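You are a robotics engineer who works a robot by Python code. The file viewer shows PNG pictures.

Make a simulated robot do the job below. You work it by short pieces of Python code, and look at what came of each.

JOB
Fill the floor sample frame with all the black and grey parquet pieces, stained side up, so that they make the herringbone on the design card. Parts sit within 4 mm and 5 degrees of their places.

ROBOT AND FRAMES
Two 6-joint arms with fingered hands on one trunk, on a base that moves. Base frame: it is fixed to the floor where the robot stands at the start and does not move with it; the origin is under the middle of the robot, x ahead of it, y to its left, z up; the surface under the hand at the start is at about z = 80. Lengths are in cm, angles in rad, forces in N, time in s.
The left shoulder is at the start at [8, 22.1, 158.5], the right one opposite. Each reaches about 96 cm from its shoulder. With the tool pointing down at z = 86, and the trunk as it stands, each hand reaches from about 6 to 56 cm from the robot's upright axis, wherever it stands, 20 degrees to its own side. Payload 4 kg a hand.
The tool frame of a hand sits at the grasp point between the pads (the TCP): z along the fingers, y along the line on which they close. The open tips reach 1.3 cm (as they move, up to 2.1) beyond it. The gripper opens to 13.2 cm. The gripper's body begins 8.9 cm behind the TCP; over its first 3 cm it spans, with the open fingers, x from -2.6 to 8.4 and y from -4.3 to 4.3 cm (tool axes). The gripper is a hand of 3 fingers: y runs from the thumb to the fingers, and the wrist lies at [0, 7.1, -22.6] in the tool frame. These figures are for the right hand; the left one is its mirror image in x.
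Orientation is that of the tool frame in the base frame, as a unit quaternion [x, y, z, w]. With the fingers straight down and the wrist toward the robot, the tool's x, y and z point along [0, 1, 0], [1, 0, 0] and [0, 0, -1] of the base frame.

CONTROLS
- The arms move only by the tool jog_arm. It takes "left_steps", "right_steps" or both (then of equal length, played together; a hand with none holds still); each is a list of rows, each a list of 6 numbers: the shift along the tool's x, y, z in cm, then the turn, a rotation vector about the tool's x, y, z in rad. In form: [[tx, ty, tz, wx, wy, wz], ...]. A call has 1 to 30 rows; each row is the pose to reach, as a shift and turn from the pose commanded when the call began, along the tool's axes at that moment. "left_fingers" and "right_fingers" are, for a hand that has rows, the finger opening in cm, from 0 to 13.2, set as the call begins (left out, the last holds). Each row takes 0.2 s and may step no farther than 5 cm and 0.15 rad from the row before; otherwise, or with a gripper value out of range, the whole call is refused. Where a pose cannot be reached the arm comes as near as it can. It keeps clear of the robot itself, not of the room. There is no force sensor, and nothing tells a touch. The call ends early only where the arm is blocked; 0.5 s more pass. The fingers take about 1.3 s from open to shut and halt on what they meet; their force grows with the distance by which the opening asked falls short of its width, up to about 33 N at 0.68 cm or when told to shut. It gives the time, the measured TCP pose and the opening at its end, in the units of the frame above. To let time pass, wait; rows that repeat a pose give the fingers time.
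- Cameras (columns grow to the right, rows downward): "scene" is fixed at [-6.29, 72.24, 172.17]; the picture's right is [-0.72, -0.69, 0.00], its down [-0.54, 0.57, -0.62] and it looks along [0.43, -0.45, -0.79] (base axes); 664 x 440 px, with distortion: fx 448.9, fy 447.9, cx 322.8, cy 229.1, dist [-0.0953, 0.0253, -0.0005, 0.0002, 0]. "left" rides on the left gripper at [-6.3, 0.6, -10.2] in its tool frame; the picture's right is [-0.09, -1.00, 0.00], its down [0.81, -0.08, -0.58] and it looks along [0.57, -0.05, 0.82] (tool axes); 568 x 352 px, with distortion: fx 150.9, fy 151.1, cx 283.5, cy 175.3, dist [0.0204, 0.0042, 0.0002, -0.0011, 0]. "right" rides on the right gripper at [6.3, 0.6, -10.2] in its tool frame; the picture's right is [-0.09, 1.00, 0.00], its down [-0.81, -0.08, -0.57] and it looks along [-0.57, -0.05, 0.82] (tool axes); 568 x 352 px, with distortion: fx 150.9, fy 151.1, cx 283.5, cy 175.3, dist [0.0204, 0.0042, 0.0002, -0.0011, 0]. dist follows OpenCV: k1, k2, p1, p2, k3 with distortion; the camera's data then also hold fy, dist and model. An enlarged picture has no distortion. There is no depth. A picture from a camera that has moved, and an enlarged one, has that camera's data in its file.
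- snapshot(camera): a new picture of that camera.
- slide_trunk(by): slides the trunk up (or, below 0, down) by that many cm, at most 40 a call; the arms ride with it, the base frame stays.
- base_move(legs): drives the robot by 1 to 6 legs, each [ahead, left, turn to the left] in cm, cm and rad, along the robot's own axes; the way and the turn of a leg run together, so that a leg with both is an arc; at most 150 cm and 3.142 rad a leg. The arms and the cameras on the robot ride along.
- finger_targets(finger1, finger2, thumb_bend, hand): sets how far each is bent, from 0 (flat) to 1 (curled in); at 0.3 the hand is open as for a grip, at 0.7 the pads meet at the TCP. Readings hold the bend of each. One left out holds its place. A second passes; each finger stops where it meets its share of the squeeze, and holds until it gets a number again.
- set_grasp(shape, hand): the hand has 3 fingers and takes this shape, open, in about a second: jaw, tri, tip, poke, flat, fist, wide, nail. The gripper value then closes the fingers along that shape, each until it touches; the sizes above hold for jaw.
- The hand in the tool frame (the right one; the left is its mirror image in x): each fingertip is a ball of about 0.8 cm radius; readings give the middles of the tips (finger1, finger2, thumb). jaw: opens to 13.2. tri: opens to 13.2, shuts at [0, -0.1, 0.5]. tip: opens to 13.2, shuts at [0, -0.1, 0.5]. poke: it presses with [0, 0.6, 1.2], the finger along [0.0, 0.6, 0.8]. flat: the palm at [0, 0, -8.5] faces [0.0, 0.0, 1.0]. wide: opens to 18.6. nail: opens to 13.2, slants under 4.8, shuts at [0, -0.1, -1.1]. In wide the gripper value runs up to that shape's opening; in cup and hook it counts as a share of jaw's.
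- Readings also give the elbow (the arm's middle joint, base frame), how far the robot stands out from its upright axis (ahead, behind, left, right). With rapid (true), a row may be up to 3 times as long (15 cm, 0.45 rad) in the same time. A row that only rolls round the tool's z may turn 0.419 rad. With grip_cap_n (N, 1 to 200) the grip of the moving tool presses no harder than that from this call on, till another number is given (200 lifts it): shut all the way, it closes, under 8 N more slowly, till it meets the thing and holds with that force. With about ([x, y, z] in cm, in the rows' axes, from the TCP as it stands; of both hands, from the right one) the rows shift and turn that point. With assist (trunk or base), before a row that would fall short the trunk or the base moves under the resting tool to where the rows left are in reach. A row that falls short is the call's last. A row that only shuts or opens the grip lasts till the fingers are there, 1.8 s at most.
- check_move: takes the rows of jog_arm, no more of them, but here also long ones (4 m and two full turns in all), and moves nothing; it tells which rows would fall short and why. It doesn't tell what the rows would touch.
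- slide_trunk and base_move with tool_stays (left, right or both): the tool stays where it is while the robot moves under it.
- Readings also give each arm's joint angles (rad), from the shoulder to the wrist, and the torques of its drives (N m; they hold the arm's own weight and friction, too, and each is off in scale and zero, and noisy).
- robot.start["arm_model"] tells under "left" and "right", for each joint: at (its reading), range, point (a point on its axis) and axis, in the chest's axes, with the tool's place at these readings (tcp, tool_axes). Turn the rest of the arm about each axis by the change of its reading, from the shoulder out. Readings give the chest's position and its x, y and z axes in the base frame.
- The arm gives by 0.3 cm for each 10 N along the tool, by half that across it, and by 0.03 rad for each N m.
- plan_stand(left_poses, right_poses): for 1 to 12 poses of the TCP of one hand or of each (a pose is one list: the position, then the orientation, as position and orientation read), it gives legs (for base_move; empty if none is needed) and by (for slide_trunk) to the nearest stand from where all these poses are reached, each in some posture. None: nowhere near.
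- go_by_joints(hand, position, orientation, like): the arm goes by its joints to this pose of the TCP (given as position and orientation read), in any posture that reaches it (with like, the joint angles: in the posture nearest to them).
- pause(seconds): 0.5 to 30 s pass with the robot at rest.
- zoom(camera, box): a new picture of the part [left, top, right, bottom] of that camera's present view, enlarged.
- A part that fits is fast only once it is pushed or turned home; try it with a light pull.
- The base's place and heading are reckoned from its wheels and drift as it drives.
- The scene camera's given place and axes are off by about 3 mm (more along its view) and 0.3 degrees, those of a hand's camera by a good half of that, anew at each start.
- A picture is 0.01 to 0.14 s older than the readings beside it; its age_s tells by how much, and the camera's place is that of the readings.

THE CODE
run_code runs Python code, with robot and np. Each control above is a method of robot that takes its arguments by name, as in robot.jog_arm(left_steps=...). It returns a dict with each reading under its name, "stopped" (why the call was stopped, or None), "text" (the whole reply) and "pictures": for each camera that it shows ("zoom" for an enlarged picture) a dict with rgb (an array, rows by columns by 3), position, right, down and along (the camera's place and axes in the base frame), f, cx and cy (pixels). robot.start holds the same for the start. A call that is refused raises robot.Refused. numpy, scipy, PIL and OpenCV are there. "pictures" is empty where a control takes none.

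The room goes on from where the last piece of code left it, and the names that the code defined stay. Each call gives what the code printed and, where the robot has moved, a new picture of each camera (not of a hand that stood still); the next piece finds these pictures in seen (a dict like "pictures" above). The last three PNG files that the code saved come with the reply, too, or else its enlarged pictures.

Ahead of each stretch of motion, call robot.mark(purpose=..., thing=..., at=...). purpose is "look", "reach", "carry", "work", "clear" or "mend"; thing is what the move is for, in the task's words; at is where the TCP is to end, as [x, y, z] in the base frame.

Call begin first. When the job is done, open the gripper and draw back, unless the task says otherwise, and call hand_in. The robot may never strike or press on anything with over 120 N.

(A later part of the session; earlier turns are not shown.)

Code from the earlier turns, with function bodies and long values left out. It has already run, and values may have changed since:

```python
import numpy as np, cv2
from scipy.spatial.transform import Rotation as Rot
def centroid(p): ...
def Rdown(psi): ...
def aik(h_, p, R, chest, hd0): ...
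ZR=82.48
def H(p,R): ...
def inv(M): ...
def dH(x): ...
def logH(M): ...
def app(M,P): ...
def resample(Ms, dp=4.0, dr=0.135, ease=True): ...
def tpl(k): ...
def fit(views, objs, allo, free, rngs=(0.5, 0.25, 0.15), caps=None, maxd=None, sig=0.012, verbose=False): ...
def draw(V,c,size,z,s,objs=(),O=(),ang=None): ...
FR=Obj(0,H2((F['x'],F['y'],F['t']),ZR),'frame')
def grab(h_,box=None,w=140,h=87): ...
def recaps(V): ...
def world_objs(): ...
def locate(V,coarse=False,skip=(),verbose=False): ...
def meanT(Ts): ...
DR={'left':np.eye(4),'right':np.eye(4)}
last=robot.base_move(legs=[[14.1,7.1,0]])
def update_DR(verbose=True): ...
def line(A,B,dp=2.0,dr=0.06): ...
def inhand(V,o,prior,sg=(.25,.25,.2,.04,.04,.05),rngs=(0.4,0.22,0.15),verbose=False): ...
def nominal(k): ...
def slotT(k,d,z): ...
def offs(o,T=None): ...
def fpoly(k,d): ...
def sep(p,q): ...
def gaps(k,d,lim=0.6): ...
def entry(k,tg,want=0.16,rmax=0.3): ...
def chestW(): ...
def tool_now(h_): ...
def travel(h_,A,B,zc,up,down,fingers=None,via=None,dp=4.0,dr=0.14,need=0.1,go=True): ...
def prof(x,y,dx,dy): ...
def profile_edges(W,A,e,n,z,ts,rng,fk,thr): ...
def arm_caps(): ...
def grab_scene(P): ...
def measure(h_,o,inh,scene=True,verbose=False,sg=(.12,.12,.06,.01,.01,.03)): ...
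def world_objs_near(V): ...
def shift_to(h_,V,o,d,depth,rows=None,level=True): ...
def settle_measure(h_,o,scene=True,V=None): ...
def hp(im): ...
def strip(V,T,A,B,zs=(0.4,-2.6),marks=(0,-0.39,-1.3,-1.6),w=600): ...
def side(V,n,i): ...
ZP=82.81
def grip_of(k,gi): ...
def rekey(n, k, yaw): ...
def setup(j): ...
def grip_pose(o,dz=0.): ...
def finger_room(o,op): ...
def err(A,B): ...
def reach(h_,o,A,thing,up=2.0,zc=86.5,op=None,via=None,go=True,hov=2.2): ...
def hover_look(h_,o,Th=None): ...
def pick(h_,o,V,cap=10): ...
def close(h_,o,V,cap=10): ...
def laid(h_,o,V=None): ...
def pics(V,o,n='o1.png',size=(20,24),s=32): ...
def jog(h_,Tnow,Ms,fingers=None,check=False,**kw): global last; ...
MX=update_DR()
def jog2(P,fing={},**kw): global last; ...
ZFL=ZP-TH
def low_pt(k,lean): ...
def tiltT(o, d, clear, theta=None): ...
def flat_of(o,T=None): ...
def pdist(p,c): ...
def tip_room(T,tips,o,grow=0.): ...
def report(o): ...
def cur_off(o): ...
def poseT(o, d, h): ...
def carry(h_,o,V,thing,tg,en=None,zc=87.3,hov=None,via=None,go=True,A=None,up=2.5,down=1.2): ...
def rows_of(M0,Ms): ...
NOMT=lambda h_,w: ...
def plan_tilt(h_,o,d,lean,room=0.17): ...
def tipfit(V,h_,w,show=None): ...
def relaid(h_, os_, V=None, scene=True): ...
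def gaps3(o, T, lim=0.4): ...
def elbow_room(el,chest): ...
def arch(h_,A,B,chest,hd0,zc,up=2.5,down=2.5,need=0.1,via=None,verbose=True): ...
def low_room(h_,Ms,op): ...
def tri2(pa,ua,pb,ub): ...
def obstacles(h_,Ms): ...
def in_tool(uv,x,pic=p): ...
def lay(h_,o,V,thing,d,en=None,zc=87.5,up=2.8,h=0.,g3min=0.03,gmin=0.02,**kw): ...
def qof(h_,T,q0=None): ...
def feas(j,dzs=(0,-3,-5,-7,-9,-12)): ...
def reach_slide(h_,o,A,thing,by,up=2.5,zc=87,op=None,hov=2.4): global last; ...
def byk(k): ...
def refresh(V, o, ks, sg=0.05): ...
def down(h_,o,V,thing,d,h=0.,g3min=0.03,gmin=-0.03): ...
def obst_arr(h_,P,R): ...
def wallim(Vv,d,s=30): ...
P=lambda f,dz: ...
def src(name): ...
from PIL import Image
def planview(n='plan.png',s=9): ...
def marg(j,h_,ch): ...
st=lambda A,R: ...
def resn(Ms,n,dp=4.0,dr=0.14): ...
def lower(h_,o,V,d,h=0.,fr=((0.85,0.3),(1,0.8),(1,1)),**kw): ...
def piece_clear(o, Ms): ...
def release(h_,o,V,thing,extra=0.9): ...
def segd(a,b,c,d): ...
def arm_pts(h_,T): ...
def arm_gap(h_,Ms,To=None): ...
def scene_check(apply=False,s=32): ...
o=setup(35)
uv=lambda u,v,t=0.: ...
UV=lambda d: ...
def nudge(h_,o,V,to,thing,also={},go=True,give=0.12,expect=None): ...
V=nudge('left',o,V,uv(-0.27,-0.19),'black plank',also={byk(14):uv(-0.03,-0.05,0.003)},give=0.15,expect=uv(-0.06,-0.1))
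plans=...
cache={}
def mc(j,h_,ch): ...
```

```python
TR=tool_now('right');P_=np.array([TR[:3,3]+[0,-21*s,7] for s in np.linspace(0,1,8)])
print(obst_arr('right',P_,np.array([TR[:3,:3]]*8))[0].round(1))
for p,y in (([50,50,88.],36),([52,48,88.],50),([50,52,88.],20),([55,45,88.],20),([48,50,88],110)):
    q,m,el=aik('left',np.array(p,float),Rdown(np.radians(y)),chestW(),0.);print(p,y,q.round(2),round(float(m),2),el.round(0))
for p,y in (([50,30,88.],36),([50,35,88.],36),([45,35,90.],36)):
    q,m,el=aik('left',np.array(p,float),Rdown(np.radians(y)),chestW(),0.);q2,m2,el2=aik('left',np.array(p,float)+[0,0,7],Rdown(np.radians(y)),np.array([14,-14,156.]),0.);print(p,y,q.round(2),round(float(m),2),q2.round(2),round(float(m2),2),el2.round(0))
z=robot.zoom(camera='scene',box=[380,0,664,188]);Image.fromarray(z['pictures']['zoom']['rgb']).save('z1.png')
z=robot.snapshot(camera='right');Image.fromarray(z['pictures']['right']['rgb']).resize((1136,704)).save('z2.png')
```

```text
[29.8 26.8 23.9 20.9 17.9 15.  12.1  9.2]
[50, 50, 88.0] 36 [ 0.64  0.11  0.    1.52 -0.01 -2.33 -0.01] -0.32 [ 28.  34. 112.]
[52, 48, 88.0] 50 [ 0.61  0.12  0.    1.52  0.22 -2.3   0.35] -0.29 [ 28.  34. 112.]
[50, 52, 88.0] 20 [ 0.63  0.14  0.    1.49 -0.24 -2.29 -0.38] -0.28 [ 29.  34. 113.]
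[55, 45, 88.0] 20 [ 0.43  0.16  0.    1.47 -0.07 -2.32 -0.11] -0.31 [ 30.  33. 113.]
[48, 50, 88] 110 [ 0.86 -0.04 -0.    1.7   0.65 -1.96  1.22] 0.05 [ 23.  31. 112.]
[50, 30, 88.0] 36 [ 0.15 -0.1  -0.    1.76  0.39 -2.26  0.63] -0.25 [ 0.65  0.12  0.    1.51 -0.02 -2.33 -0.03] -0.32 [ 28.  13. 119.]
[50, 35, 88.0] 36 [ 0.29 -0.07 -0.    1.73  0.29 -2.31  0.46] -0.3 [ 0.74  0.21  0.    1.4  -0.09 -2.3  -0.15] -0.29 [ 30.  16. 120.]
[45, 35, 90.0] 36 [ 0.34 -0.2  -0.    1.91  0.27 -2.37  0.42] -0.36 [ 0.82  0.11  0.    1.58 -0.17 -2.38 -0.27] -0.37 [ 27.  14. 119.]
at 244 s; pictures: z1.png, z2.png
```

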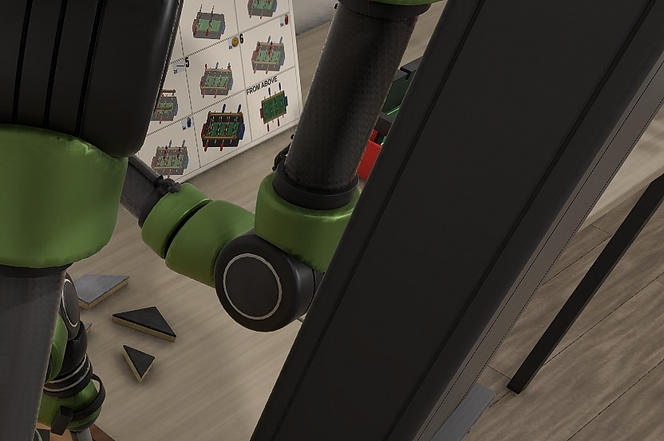

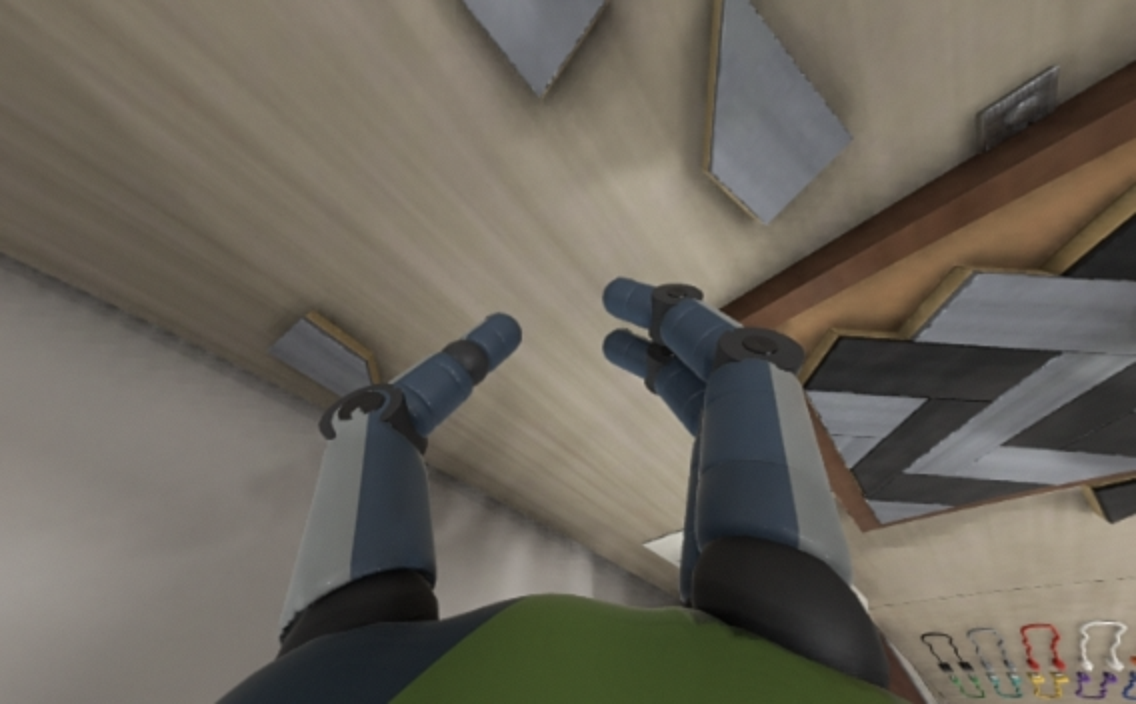

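```python
def parkT(h_,p,yaw,tilt):
    p=np.array(p,float);sh=chestW()[:2]+[7.6,22.1 if h_=='left' else -22.1];hh=np.arctan2(p[1]-sh[1],p[0]-sh[0])
    return H(p,Rot.from_rotvec(np.array([np.sin(hh),-np.cos(hh),0])*tilt).as_matrix()@Rdown(np.radians(yaw)))
PL=parkT('left',[48,52,88.5],25,0.45);print(aik('left',PL[:3,3],PL[:3,:3],chestW(),0.))
Ms=travel('left',V.tool,PL,88,2.8,0.,fingers=6.5,go=False)
c=robot.check_move(left_steps=rows_of(V.tool,resample(Ms,4,.14)));print(c['text'][:400])
```

```text
(array([ 0.65596267, -0.18374636, -0.        ,  1.87624724, -0.17519001, -1.92375951, -0.21900629]), np.float64(0.0833704883773112), array([ 19.23069811,  27.09612035, 111.56368293]))
left turn -12 deg, tilt 0.11, margins 0.50 0.09 0.08, q7 1.66>-0.22, elbow z>112 via [51. 24.] 0
lowest 1.6 elbow room 3.5 rows 16 card, wall (16.9, 38.5) other hand 15.6 {}
[]
every row is in reach
left fingertips at the last pose, as now bent (base frame): [[51.6, 52.4, 89.4], [50.6, 54.5, 89.7], [44.8, 50.7, 86.5]]
at 244 s; pictures: scene
```

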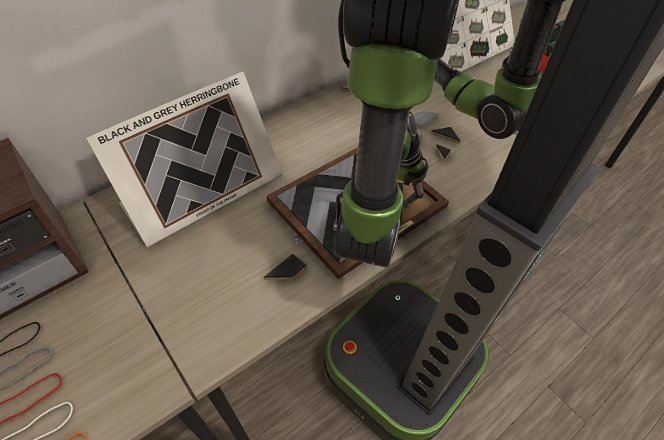

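```python
PL=parkT('left',[51,53,88.5],25,0.47)
robot.mark(purpose='clear',thing='black plank',at=PL[:3,3].tolist())
travel('left',V.tool,PL,88,2.8,0.,fingers=6.5)
robot.mark(purpose='reach',thing='short grey piece',at=[76.4,-33.2,82.0])
print(last['chest position'])
last=robot.slide_trunk(by=7.0);print(last['stopped'],last['chest position'])
last=robot.base_move(legs=[[0.08,-21.0,0.0]]);print(last['stopped'],last['robot x, y, heading'],last['chest position']);STAND=2
print(last['left_position'],last['right_position'])
```

```text
left turn -12 deg, tilt 0.11, margins 0.50 0.10 0.10, q7 1.66>-0.20, elbow z>111 via [53. 24.] 0
lowest 1.6 elbow room 4.8 rows 16 card, wall (15.3, 36.7) other hand 15.6 {}
[14.09, 7.09, 149.01]
None [14.08, 7.05, 156.05]
None [13.71, -13.83, -0.006] [14.15, -13.91, 155.98]
[51.29, 31.96, 95.6] [58.25, -46.33, 96.83]
at 252 s; pictures: scene, right, left
```

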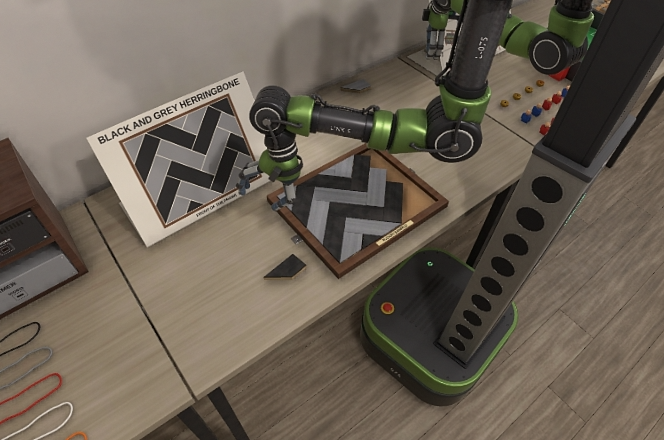

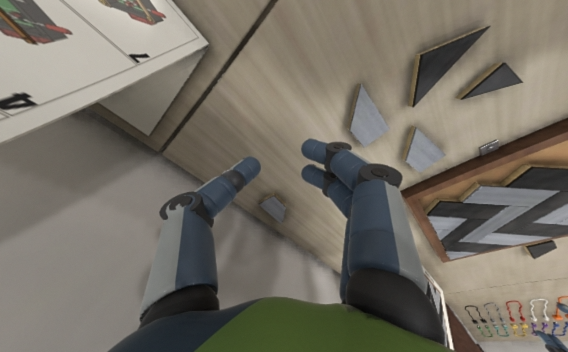

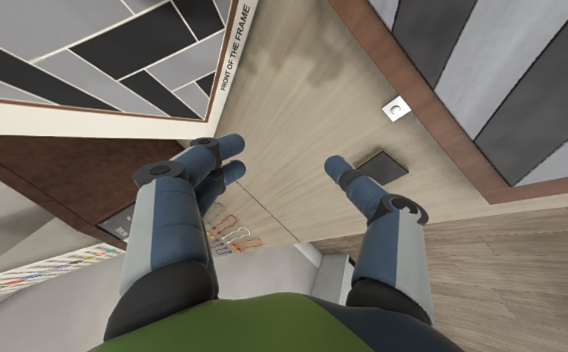

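```python
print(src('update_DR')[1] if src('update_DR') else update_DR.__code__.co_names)
print({h:logH(DR[h]).round(4) for h in DR})
VR=grab('right');locate(VR,True);VL=grab('left');locate(VL,True)
Sv0=scene_check()
```

```text
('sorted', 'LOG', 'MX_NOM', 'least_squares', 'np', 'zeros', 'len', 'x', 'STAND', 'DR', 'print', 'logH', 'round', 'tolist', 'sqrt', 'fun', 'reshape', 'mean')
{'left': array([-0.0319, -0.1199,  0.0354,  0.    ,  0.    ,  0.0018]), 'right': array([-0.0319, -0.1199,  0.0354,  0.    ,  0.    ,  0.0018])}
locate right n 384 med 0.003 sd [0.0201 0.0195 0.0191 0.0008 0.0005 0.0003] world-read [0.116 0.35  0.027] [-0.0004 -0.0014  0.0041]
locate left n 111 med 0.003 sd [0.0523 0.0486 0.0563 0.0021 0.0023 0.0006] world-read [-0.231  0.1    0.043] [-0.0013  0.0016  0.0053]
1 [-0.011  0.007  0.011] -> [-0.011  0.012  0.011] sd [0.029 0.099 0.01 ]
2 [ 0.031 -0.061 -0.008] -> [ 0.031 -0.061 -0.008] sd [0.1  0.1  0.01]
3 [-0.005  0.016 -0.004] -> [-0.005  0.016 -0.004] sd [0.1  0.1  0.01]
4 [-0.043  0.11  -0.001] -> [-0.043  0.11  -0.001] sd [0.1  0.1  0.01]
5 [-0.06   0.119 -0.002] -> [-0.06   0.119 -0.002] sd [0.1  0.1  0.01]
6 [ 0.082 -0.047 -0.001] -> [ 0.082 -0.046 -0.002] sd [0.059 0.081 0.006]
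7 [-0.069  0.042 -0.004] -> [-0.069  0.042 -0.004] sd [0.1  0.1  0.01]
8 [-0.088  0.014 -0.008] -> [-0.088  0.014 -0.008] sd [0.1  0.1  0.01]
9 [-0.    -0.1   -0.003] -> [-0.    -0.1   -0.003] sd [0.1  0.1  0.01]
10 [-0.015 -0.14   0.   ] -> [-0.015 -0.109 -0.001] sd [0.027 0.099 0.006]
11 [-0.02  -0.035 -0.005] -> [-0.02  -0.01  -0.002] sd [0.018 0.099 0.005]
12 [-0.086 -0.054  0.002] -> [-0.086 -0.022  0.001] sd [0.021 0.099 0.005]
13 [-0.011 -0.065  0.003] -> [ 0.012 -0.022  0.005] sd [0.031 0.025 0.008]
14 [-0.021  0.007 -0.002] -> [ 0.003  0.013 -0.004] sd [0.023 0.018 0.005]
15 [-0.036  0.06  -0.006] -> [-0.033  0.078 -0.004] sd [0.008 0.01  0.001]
at 252 s; pictures: sc.png
```

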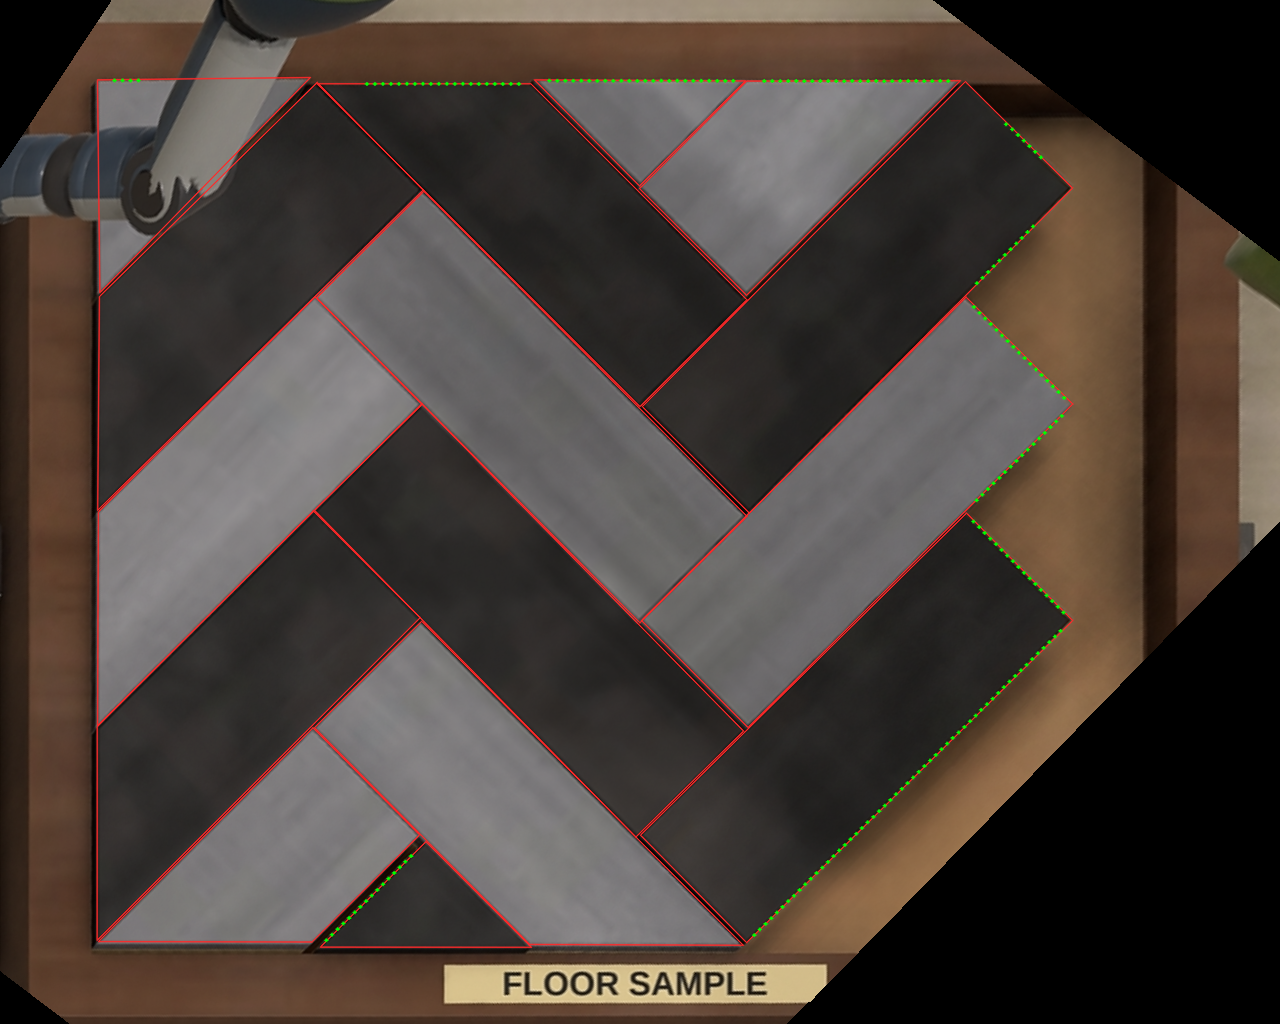

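```python
MX0={h:MX[h].copy() for h in MX};r_=update_DR();print({h:np.abs(MX[h]-MX0[h]).max() for h in MX});print({h:logH(DR[h]).round(4) for h in DR})
byk(13).T=slotT(13,[0.0,-0.05,0.004],ZP);byk(14).T=slotT(14,[-0.005,0.0,-0.003],ZP);byk(15).T=slotT(15,[-0.035,0.065,-0.005],ZP)
o=setup(77);print(o.g,centroid(tpl(16)),tpl(16).round(2))
o.g=(o.g[0]-0.4*np.array([1,1])/2**.5*np.sign(o.g[0].sum()),o.g[1],o.g[2]);print(o.g)
Tg_=grip_pose(o);print(Tg_[:3,3],obstacles('right',[Tg_]),aik('right',Tg_[:3,3],Tg_[:3,:3],chestW(),0.))
reach('right',o,VR.tool,'short grey piece',up=0.,zc=84,op=6.0,go=False)
pics(VR if hasattr(VR,'O') else (setattr(VR,'O',VR.f['O']),setattr(VR,'Sv',None),VR)[2],o)
```

```text
drift [-0.1158 -0.0589  0.0447  0.      0.      0.005 ] mounts {'left': [-6.112, 0.658, -10.251], 'right': [6.401, 0.822, -10.243]} rms [1.39 1.52 1.17 0.72 0.78 0.71]
{'left': np.float64(0.0), 'right': np.float64(0.0)}
{'left': array([-0.1158, -0.0589,  0.0447,  0.    ,  0.    ,  0.005 ]), 'right': array([-0.1158, -0.0589,  0.0447,  0.    ,  0.    ,  0.005 ])}
(array([0.74986705, 0.37267841]), np.float64(-0.7853981633974483), np.float64(4.719870642765628)) [0.01148935 0.0039807 ] [[-5.56 -2.6 ]
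 [ 1.11 -2.6 ]
 [ 4.47  0.75]
 [ 1.13  4.09]]
(array([0.46702434, 0.08983569]), np.float64(-0.7853981633974483), np.float64(4.719870642765628))
[ 76.15336306 -33.64440953  81.872     ] (19.8, -2.7) (array([-0.0846446 ,  0.41919669,  0.        ,  0.68590414, -0.45597975, -0.48657221, -2.47576343]), np.float64(0.2245041426980494), array([ 40.484532  , -34.38411943, 123.38597342]))
finger room 9.0
right turn 31 deg, tilt 0.00, margins 0.54 0.43 0.39, q7 -2.46>-2.56, elbow z>118 via [ 67. -40.] 0
lowest 1.9 elbow room 10.2 rows 8 card, wall (9.4, -2.7) other hand 49.2 {}
[]
at 252 s; pictures: scene, o1.png
```

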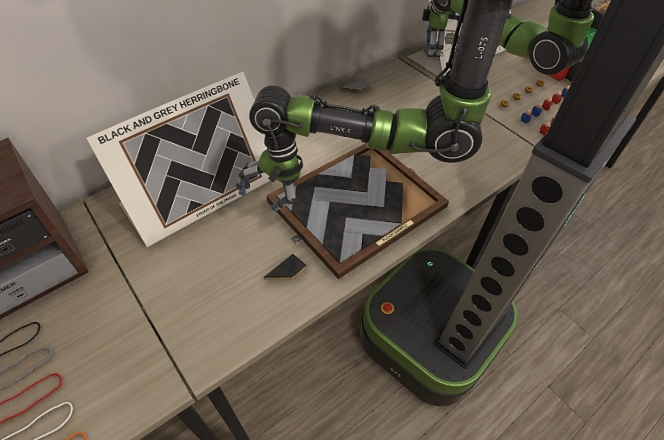

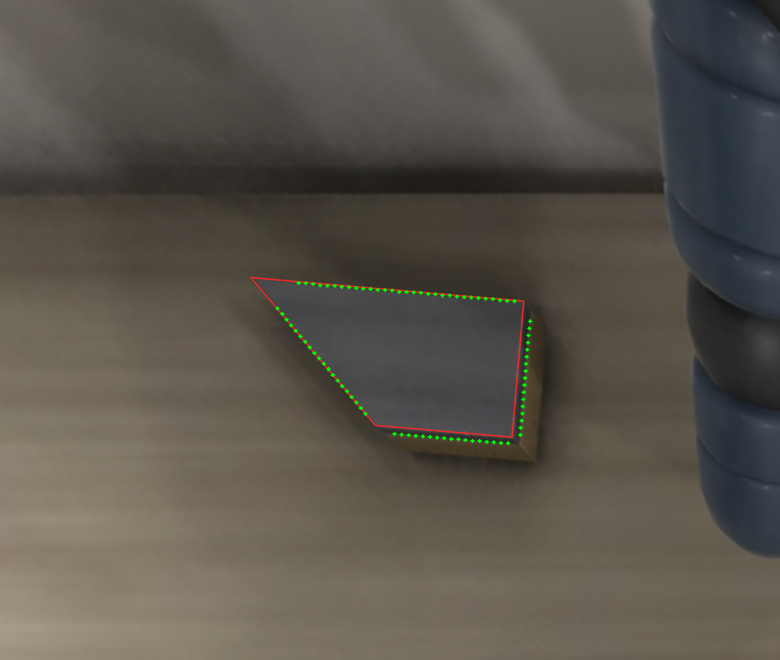

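```python
V=reach('right',o,VR.tool,'short grey piece',up=0.,zc=84,op=6.0);pics(V,o)
```

```text
finger room 9.0
right turn 31 deg, tilt 0.00, margins 0.54 0.43 0.39, q7 -2.46>-2.56, elbow z>118 via [ 67. -40.] 0
lowest 1.9 elbow room 10.2 rows 8 card, wall (9.4, -2.7) other hand 49.2 {}
locate right n 166 med 0.004 sd [0.0173 0.0135 0.0209 0.0009 0.0009 0.0006] world-read [0.06  0.265 0.119] [ 0.003  -0.0006  0.0023]
  hover err [-0.084  0.199  0.067  0.003  0.002 -0.002]
  piece refit [-0.  0.  0.] 94 0.003
at 254 s; pictures: scene, right, o1.png
```

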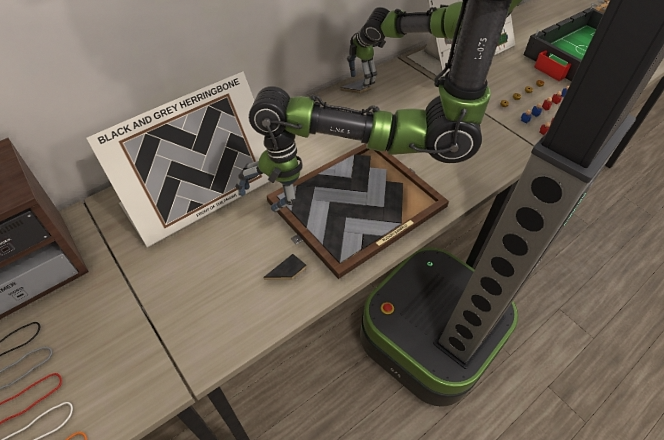

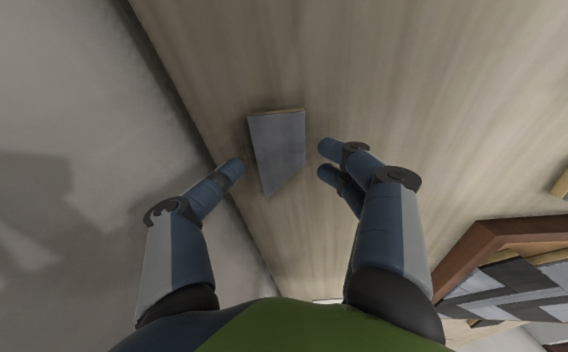

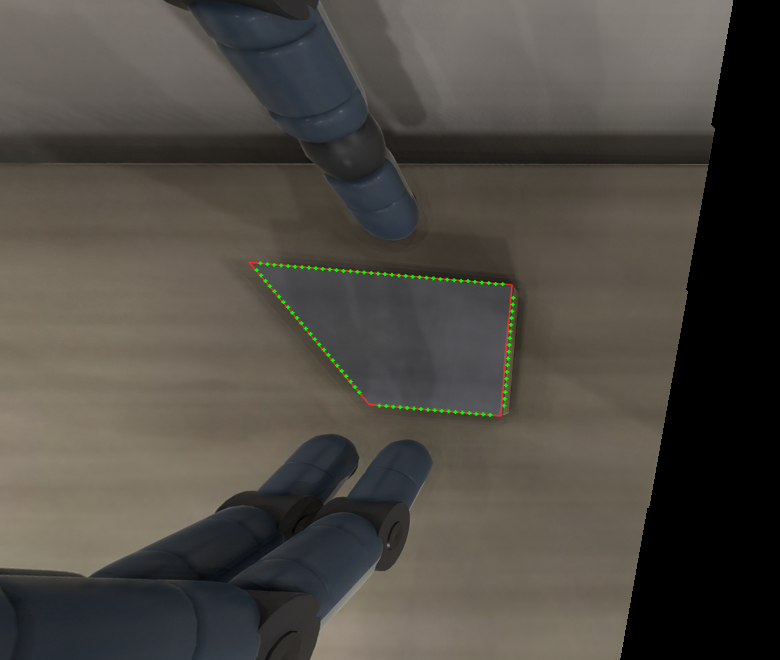

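```python
def pick(h_,o,V,cap=10,dz=0.,lo=-0.09,hi=0.07):
    Tg=grip_pose(o,dz);A=V.tool;d=logH(inv(A)@Tg)
    jog(h_,A,[A@dH(d*np.array([a,a,s,a,a,a])) for a,s in ((0.7,0.35),(1,0.8),(1,1))],check=True)
    V=grab(h_);locate(V);e=err(V.tool,Tg);print('  grip pose err',e);V.O=V.f['O'];V.Sv=None
    if np.abs(e[:2]).max()>0.25 or not lo<e[2]<hi: print('NOT CLOSED');return V
    return close(h_,o,V,cap)
V=pick('right',o,V,10,dz=0.04);pics(V,o)
```

```text
locate right n 148 med 0.002 sd [0.0198 0.0153 0.0246 0.0015 0.0014 0.0008] world-read [-0.019  0.258  0.076] [-0.0003  0.0001  0.0017]
  grip pose err [ 0.098 -0.048  0.024 -0.003 -0.002 -0.003]
locate right n 53 med 0.004 sd [0.1311 0.1399 0.0836 0.0018 0.0025 0.0031] world-read [0.007 0.342 0.072] [-0.0003  0.0001  0.005 ]
  grip 4.41 hand moved [ 0.066  0.083 -0.104 -0.    -0.     0.003]
piece R5 n 73 med 0.003 sd [0.0108 0.0114 0.0199 0.0033 0.0037 0.0022] moved [ 0.152  0.124  0.016  0.    -0.001  0.014] top z 81.588 tips z [-0.21 -0.25  0.01]
at 257 s; pictures: scene, right, o1.png
```

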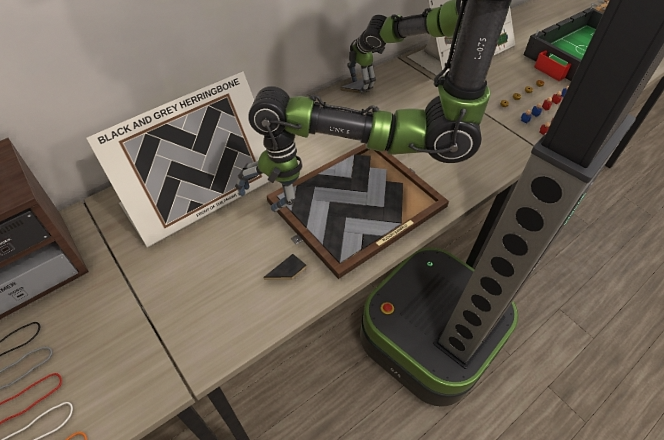

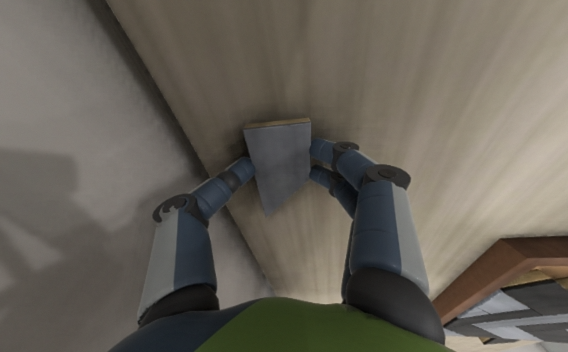

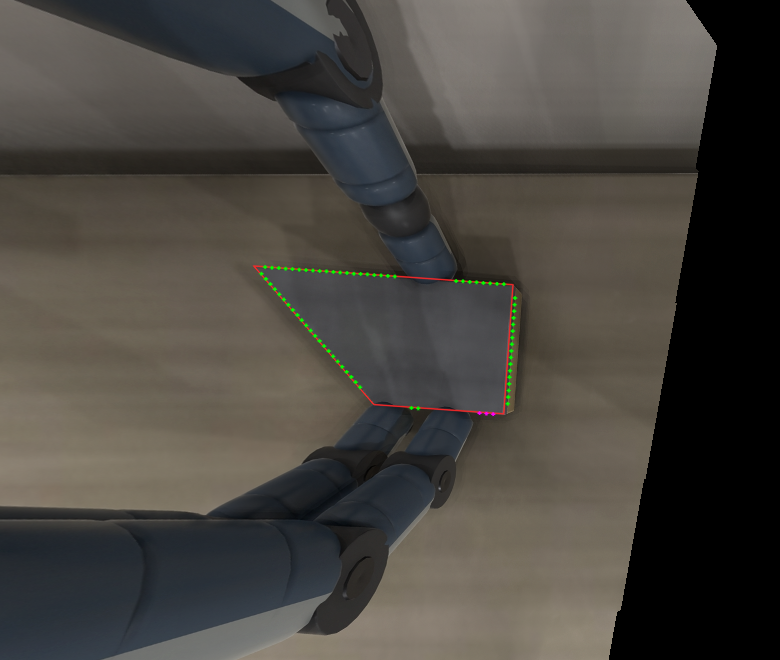

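```python
def plan_low(h_,o,d,lean,room=0.12,thmax=0.12,w=0.5):
    tips=NOMT(h_,last[h_+'_grip_width']);o.lean=np.array(lean,float)/np.linalg.norm(lean);best=None
    for th in np.arange(0.001,thmax,0.01):
        for clear in np.arange(0.3,1.5,0.01):
            T=tiltT(o,d,clear,th)@inv(o.inh);r=tip_room(T,tips,o);r2=tip_room(T,tips,o,0.55)
            if min(r.min(),r2.min()+0.06)>=room: break
        hi=clear+4.72*np.sin(th);s=hi+w*clear
        if best is None or s<best[0]: best=(s,th,clear,hi,r,r2,T)
    s,o.theta,o.clear,hi,r,r2,T=best;q,m,el=aik(h_,T[:3,3],T[:3,:3],chestW(),0.)
    print('theta %.3f low edge %.2f high edge %.2f (rim 1.07, tops 1.40)'%(o.theta,o.clear,hi),'tip room',r,r2,'q',q.round(2),'margin %.2f'%m,'3D',gaps3(o,tiltT(o,d,o.clear)),'flat',gaps(o.k,d))
d=uv(-0.06,-0.08,-0.004);plan_low('right',o,d,[1,-1])
Th=poseT(o,d+[0.3,0.05,0],0.9)@inv(o.inh);Ms=travel('right',V.tool,Th,87.5,3.0,1.2,go=False);print(arm_gap('right',Ms[::5]),piece_clear(o,Ms))
M_=np.array(Ms);print(obst_arr('right',M_[:,:3,3],M_[:,:3,:3])[1][:20].round(1))
```

```text
theta 0.041 low edge 0.96 high edge 1.15 (rim 1.07, tops 1.40) tip room [0.95 0.15 0.12] [0.62 0.12 0.14] q [-1.53 -0.14 -0.    1.48 -0.71 -0.97 -1.92] margin 0.33 3D {'f': 0.09, 15: 0.078, 7: 0.135} flat {'f': 0.093, 15: 0.074, 7: 0.135}
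right turn 49 deg, tilt 0.00, margins 0.23 0.33 0.33, q7 -2.48>-1.94, elbow z>118 via [45. -4.] 0
lowest 1.6 elbow room 12.0 rows 17 card, wall (19.9, -2.8) other hand 24.4 {}
[]
[44. 44. 43. 42. 40. 36. 30. 25. 20. 18. 16. 16. 16.] (22.6, np.float64(0.6))
[-2.8 -2.8 -2.7 -2.6 -2.3 -1.9 -1.4 -0.8 -0.1  0.6  1.5  2.4  3.4  4.5  5.6  6.8  8.   9.2 10.5 11.9]
at 257 s; pictures: scene
```

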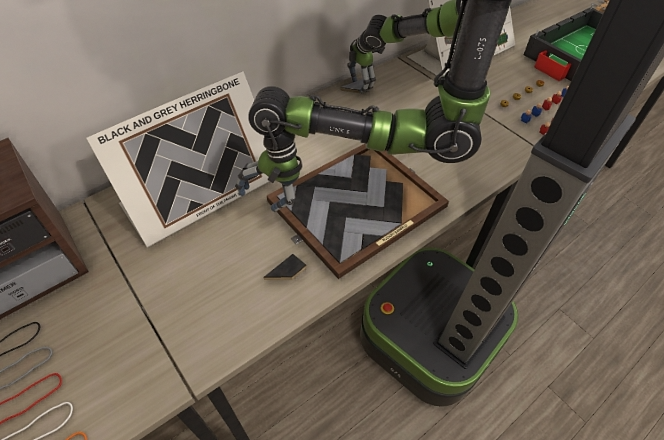

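```python
print(last['left_elbow'],[p.round(0) for p in arm_pts('right',Ms[-1])])
V=carry('right',o,V,'short grey piece',d,en=d+[0.3,0.08,0],zc=87.5,up=3.0,hov=0.95);pics(V,o)
```

```text
[21.44, 7.51, 118.29] [array([ 22., -36., 156.]), array([ 22., -38., 118.]), array([ 23.,  -5., 107.]), array([29., -1., 93.])]
entry [ 0.2   0.09 -0.  ] {'f': 0.173, 15: 0.228, 7: 0.404} target {'f': 0.093, 15: 0.074, 7: 0.135}
right turn 49 deg, tilt 0.00, margins 0.23 0.33 0.33, q7 -2.48>-1.94, elbow z>118 via [45. -4.] 0
lowest 1.6 elbow room 12.0 rows 17 card, wall (19.9, -2.8) other hand 24.4 {}
locate right n 238 med 0.005 sd [0.0158 0.0119 0.0139 0.0007 0.0008 0.0005] world-read [-0.147 -0.082  0.201] [ 0.0012 -0.0001  0.0054]
  piece: hand-only [ 0.493 -0.104 -0.006] scene pts 70 edges [('r', 0, 24, -0.0), ('r', 1, 5, 0.007), ('r', 2, 17, -0.0), ('r', 3, 26, 0.001), ('s', 0, 23, 0.0), ('s', 1, 5, 0.006), ('s', 2, 17, 0.002), ('s', 3, 25, 0.002)] slip [-0.01   0.016  0.06   0.008  0.004 -0.004] grip 4.41
  flat offset [ 0.452 -0.058 -0.007] corners over floor [2.3  2.07 2.06 2.28] gaps {'f': 0.017, 15: 0.503, 7: 0.522}
  tip room [1.68 1.22 1.28]
  hover err [-0.209 -0.238  0.109  0.002  0.005  0.001]
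at 261 s; pictures: scene, right, o1.png
```

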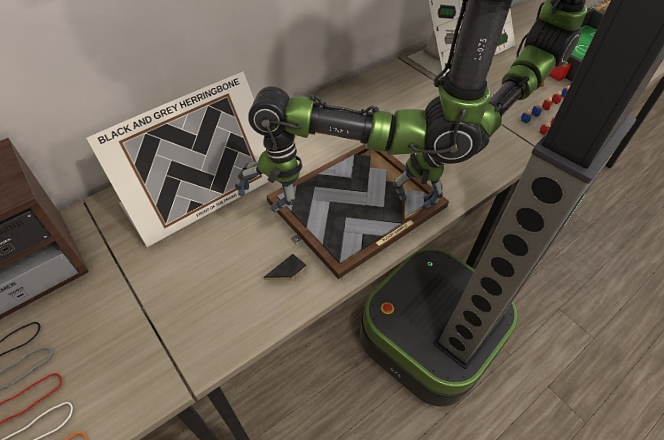

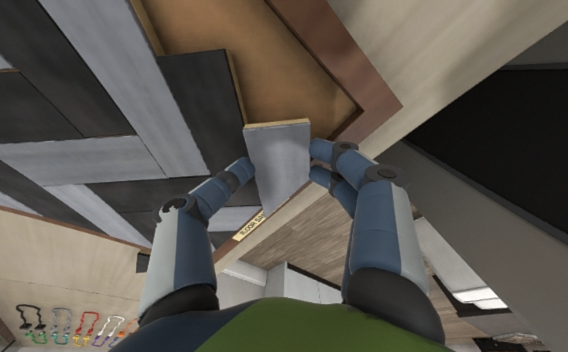

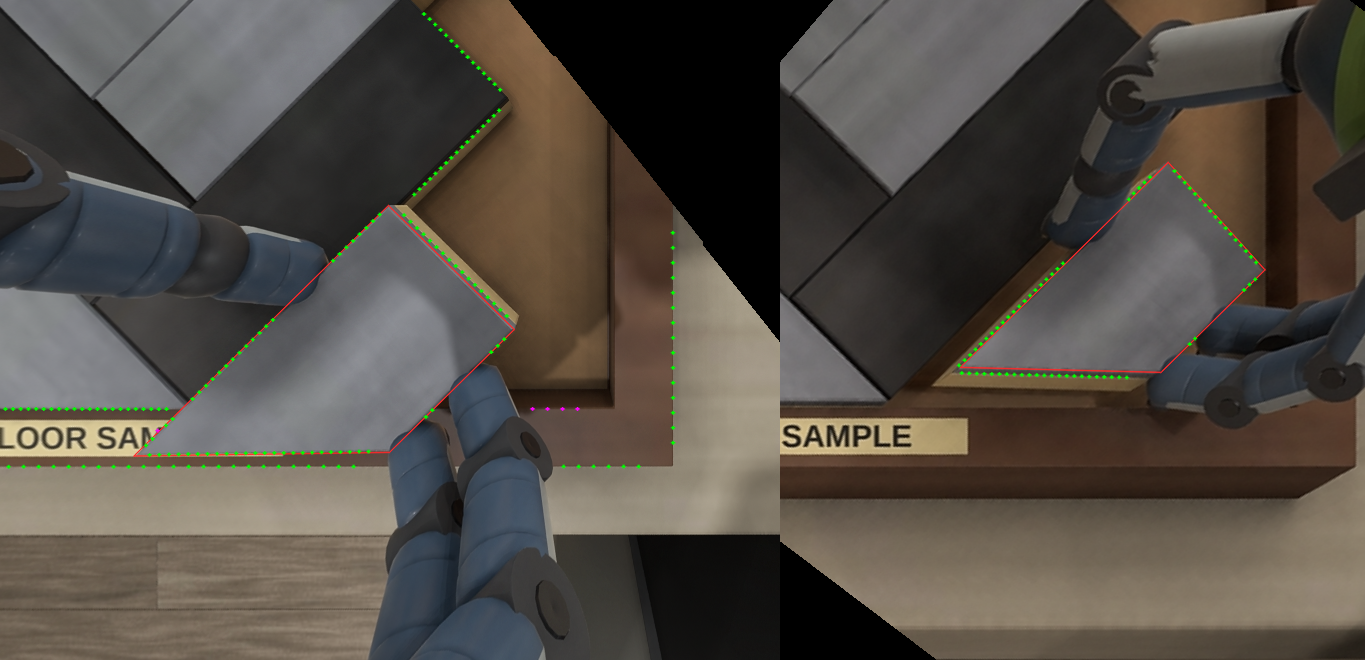

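```python
def lower_path(h_,o,V,pts,**kw):
    A=V.tool;Ms=[poseT(o,np.array(d,float),h)@inv(o.inh) for d,h in pts];jog(h_,A,Ms,**kw)
    V=measure(h_,o,o.inh.copy());print('  err',err(V.tool,Ms[-1]),'torq',last[h_+'_joint torques'],'3D',gaps3(o,o.T),'uv',UV(cur_off(o)));return V
plan_low('right',o,d,[1,-1])
V=lower_path('right',o,V,[([0.25,0.03,-0.005],0.6),([0.08,0.05,-0.004],0.12),([-0.08,0.04,-0.004],0.03)]);pics(V,o)
```

```text
theta 0.051 low edge 1.00 high edge 1.24 (rim 1.07, tops 1.40) tip room [0.94 0.15 0.12] [0.61 0.12 0.15] q [-1.53 -0.15 -0.    1.48 -0.71 -0.96 -1.92] margin 0.34 3D {'f': 0.093, 15: 0.08, 7: 0.135} flat {'f': 0.093, 15: 0.074, 7: 0.135}
locate right n 226 med 0.005 sd [0.0157 0.0119 0.0134 0.0007 0.0009 0.0006] world-read [-0.118  0.042  0.047] [0.0005 0.0025 0.0039]
  piece: hand-only [-0.007 -0.034 -0.006] scene pts 70 edges [('r', 0, 24, 0.003), ('r', 1, 3, 0.012), ('r', 2, 17, 0.003), ('r', 3, 26, -0.001), ('s', 0, 23, 0.001), ('s', 1, 5, -0.002), ('s', 2, 17, -0.0), ('s', 3, 25, 0.007)] slip [-0.006 -0.003 -0.006  0.002  0.003  0.   ] grip 4.41
  flat offset [-0.075  0.032 -0.007] corners over floor [1.25 0.99 1.01 1.29] gaps {'f': 0.107, 15: 0.072, 7: 0.17}
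  tip room [0.98 0.16 0.28]
  err [-0.023 -0.011 -0.005 -0.002 -0.006 -0.003] torq [-0.14, 6.2, 1.36, 7.02, -0.8, 0.36, -0.09] 3D {'f': 0.107, 15: 0.08, 7: 0.169} uv [-0.03  -0.075 -0.007]
at 262 s; pictures: scene, right, o1.png
```

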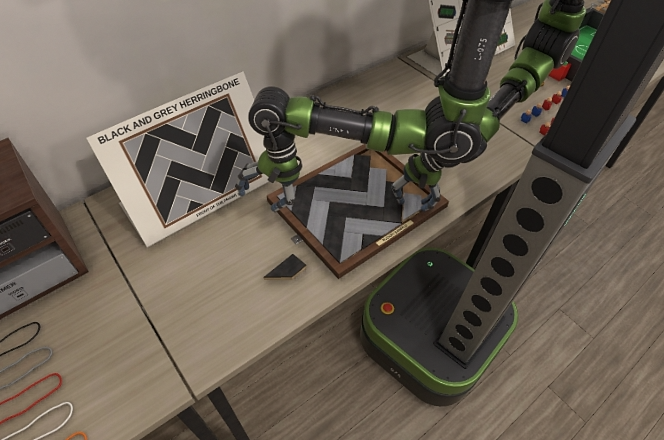

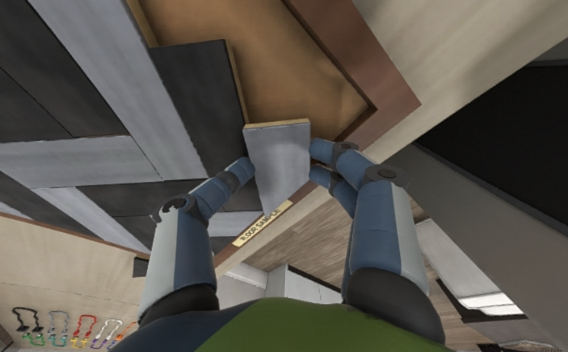

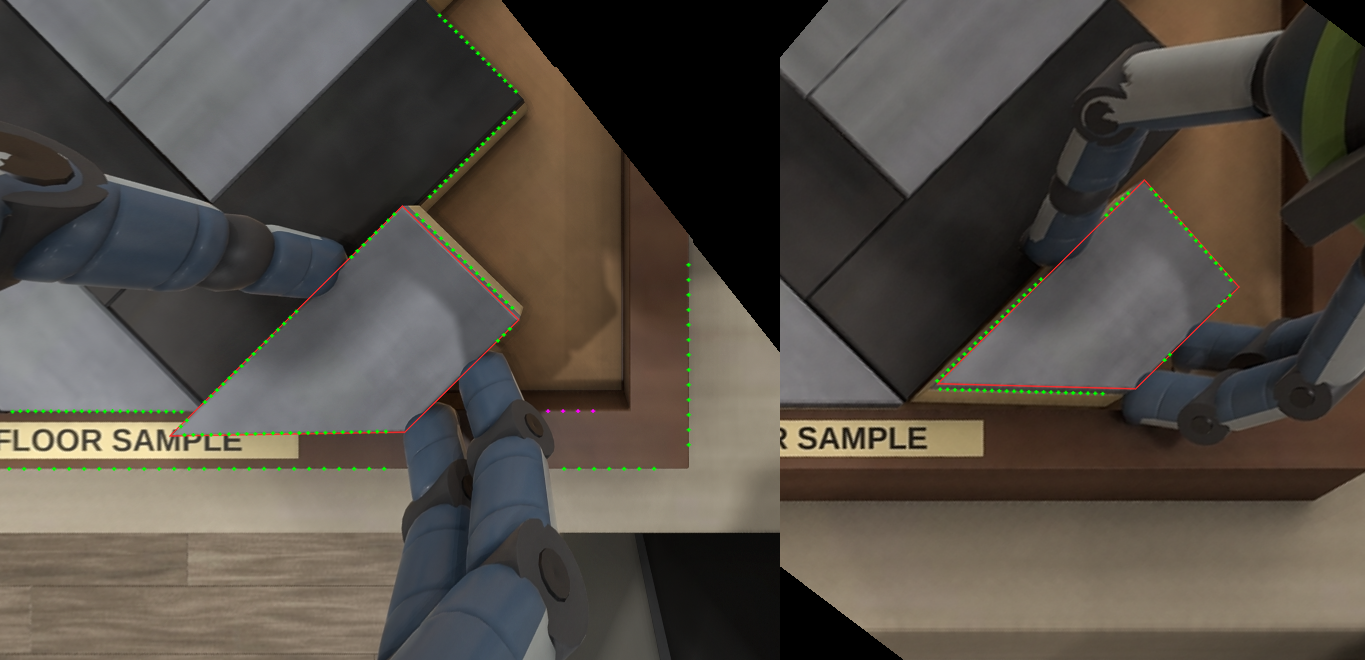

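```python
def release(h_,o,V,thing,extra=0.9):
    robot.mark(purpose='clear',thing=thing,at=V.tool[:3,3].tolist())
    d0=cur_off(o);jog(h_,V.tool,[V.tool],fingers=o.g[2]+extra)
    o.T=slotT(o.k,d0+(np.r_[o.lean*min(0.2,o.theta),0] if getattr(o,'theta',0) else 0),ZP)
    V=laid(h_,o);print('  shift on release',(offs(o)-d0).round(3),'uv',UV(offs(o)));return V
V=release('right',o,V,'short grey piece');pics(V,o)
```

```text
locate right n 229 med 0.005 sd [0.0158 0.0121 0.0132 0.0007 0.0009 0.0006] world-read [-0.112  0.045  0.04 ] [0.0005 0.0022 0.0037]
  free fit: top [-0.   -0.01 -0.01 -0.  ] sd z [0.009 0.004 0.006]
  laid R5 16 sd [0.005 0.007 0.002] edges [('r', 0, 24, -0.003), ('r', 1, 17, 0.002), ('r', 2, 17, 0.001), ('s', 0, 23, 0.002), ('s', 1, 17, -0.0), ('s', 2, 17, -0.004)]
  offset [ 0.08   0.066 -0.004] gaps {'f': 0.145, 15: 0.162, 7: 0.298}
  shift on release [0.154 0.035 0.003] uv [ 0.103  0.009 -0.004]
at 263 s; pictures: scene, right, o1.png
```

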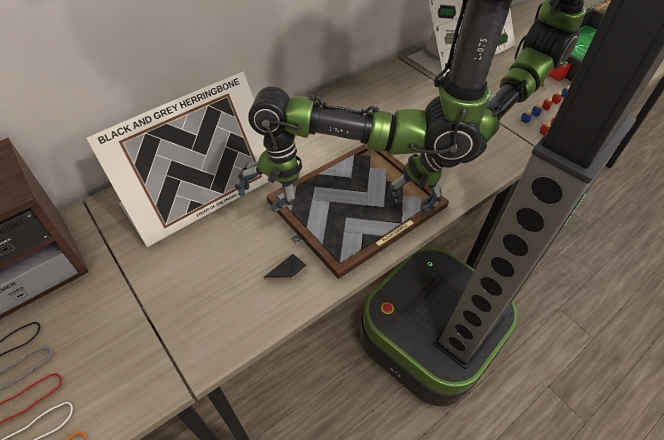

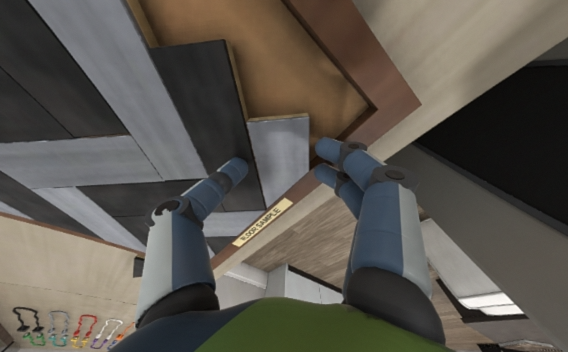

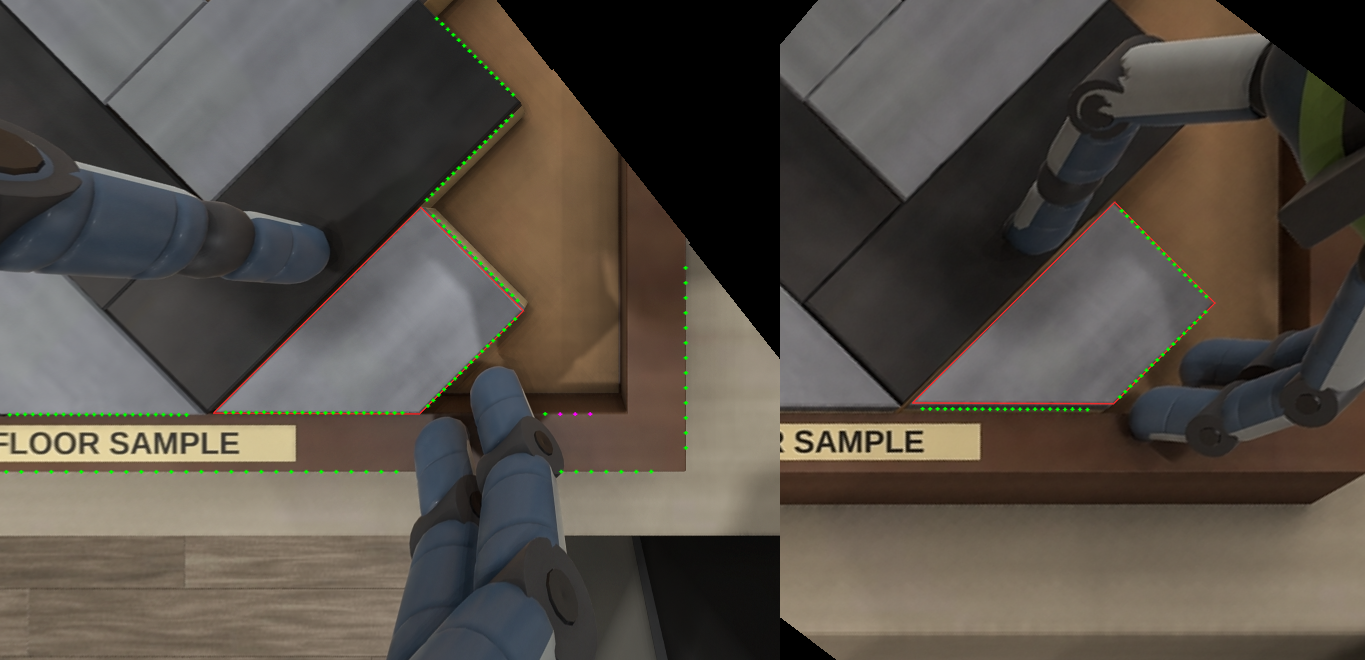

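```python
o=setup(128);print(o.g,tpl(17).round(2))
Ms=travel('right',V.tool,grip_pose(o,2.2),87.5,2.5,0.8,fingers=o.g[2]+1.8,go=False);print(finger_room(o,o.g[2]+1.8),arm_gap('right',Ms[::4]))
print(np.array([M[:3,3] for M in Ms[::6]]).round(0))
```

```text
(array([-0.        ,  0.12239959]), np.float64(1.5707963267948966), np.float64(2.426974006424171)) [[-3.3  -1.09]
 [ 3.3  -1.09]
 [ 0.    2.21]]
right turn -339 deg, tilt 0.30, margins 0.34 0.11 0.52, q7 -1.92>2.11, elbow z>118 via [ 33. -13.] 0
lowest 1.9 elbow room 5.9 rows 30 card, wall (30.5, 36.2) other hand 25.8 {'rapid': True}
[]
3.19 [18. 16. 15. 14. 14. 15. 19. 23. 28. 33. 37. 40. 41. 43. 43. 43.]
[[ 30.  -0.  84.]
 [ 30.  -1.  87.]
 [ 30.  -3.  87.]
 [ 31.  -5.  87.]
 [ 32.  -9.  87.]
 [ 33. -13.  87.]
 [ 34. -16.  87.]
 [ 34. -20.  87.]
 [ 35. -23.  87.]
 [ 36. -25.  86.]
 [ 36. -26.  85.]]
at 263 s; pictures: scene
```

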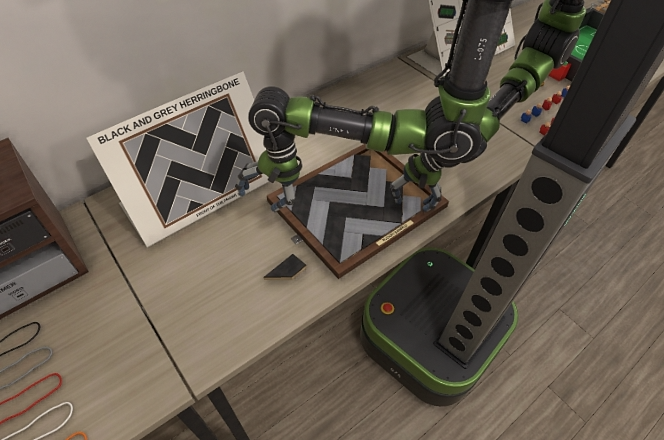

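```python
for via in ([34,-22],[36,-26],[40,-22],[42,-18]):
    Ms=arch('right',V.tool,grip_pose(o,2.2),chestW(),0.,87.5,2.5,0.8,via=via);M_=np.array(Ms);el=aik('right',M_[:,:3,3],M_[:,:3,:3],chestW(),0.)[2]
    print(via,arm_gap('right',Ms[::4]),elbow_room(el,chestW()).min().round(1),low_room('right',Ms,4.2))
```

```text
right turn -339 deg, tilt 0.30, margins 0.34 0.13 0.52, q7 -1.92>2.11, elbow z>118 via [ 34. -22.] 0
[34, -22] [18. 16. 15. 15. 16. 18. 22. 26. 32. 36. 40. 42. 43. 43. 43. 43.] 4.8 1.8700000000004735
right turn -339 deg, tilt 0.30, margins 0.34 0.14 0.52, q7 -1.92>2.11, elbow z>118 via [ 36. -26.] 0
[36, -26] [18. 16. 15. 16. 17. 19. 23. 28. 33. 38. 41. 43. 44. 44. 44. 43.] 4.1 1.8700000000004735
right turn -339 deg, tilt 0.30, margins 0.34 0.13 0.52, q7 -1.92>2.11, elbow z>118 via [ 40. -22.] 0
[40, -22] [18. 16. 15. 15. 16. 19. 22. 27. 32. 37. 41. 42. 43. 44. 43. 43.] 4.7 1.8700000000004735
right turn -339 deg, tilt 0.30, margins 0.34 0.12 0.52, q7 -1.92>2.11, elbow z>118 via [ 42. -18.] 0
[42, -18] [18. 16. 15. 15. 15. 18. 21. 26. 32. 36. 40. 42. 43. 43. 43. 43.] 5.1 1.8700000000004735
at 263 s; pictures: none, as the robot has not moved
```

```python
V=reach('right',o,V.tool,'small black triangle',up=2.5,zc=87.5,via=[36,-26]);pics(V,o)
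```

```text
finger room 3.19
right turn -339 deg, tilt 0.30, margins 0.34 0.14 0.52, q7 -1.92>2.11, elbow z>118 via [ 36. -26.] 0
lowest 1.9 elbow room 4.1 rows 30 card, wall (30.5, 35.3) other hand 25.8 {'rapid': True}
locate right n 349 med 0.006 sd [0.0107 0.0093 0.0102 0.0005 0.0005 0.0005] world-read [ 0.033 -0.055  0.1  ] [0.0029 0.0033 0.0073]
  hover err [ 0.058  0.038  0.048 -0.     0.006  0.002]
  piece refit [-0.001  0.004  0.001] 56 0.005
at 270 s; pictures: scene, right, o1.png
```

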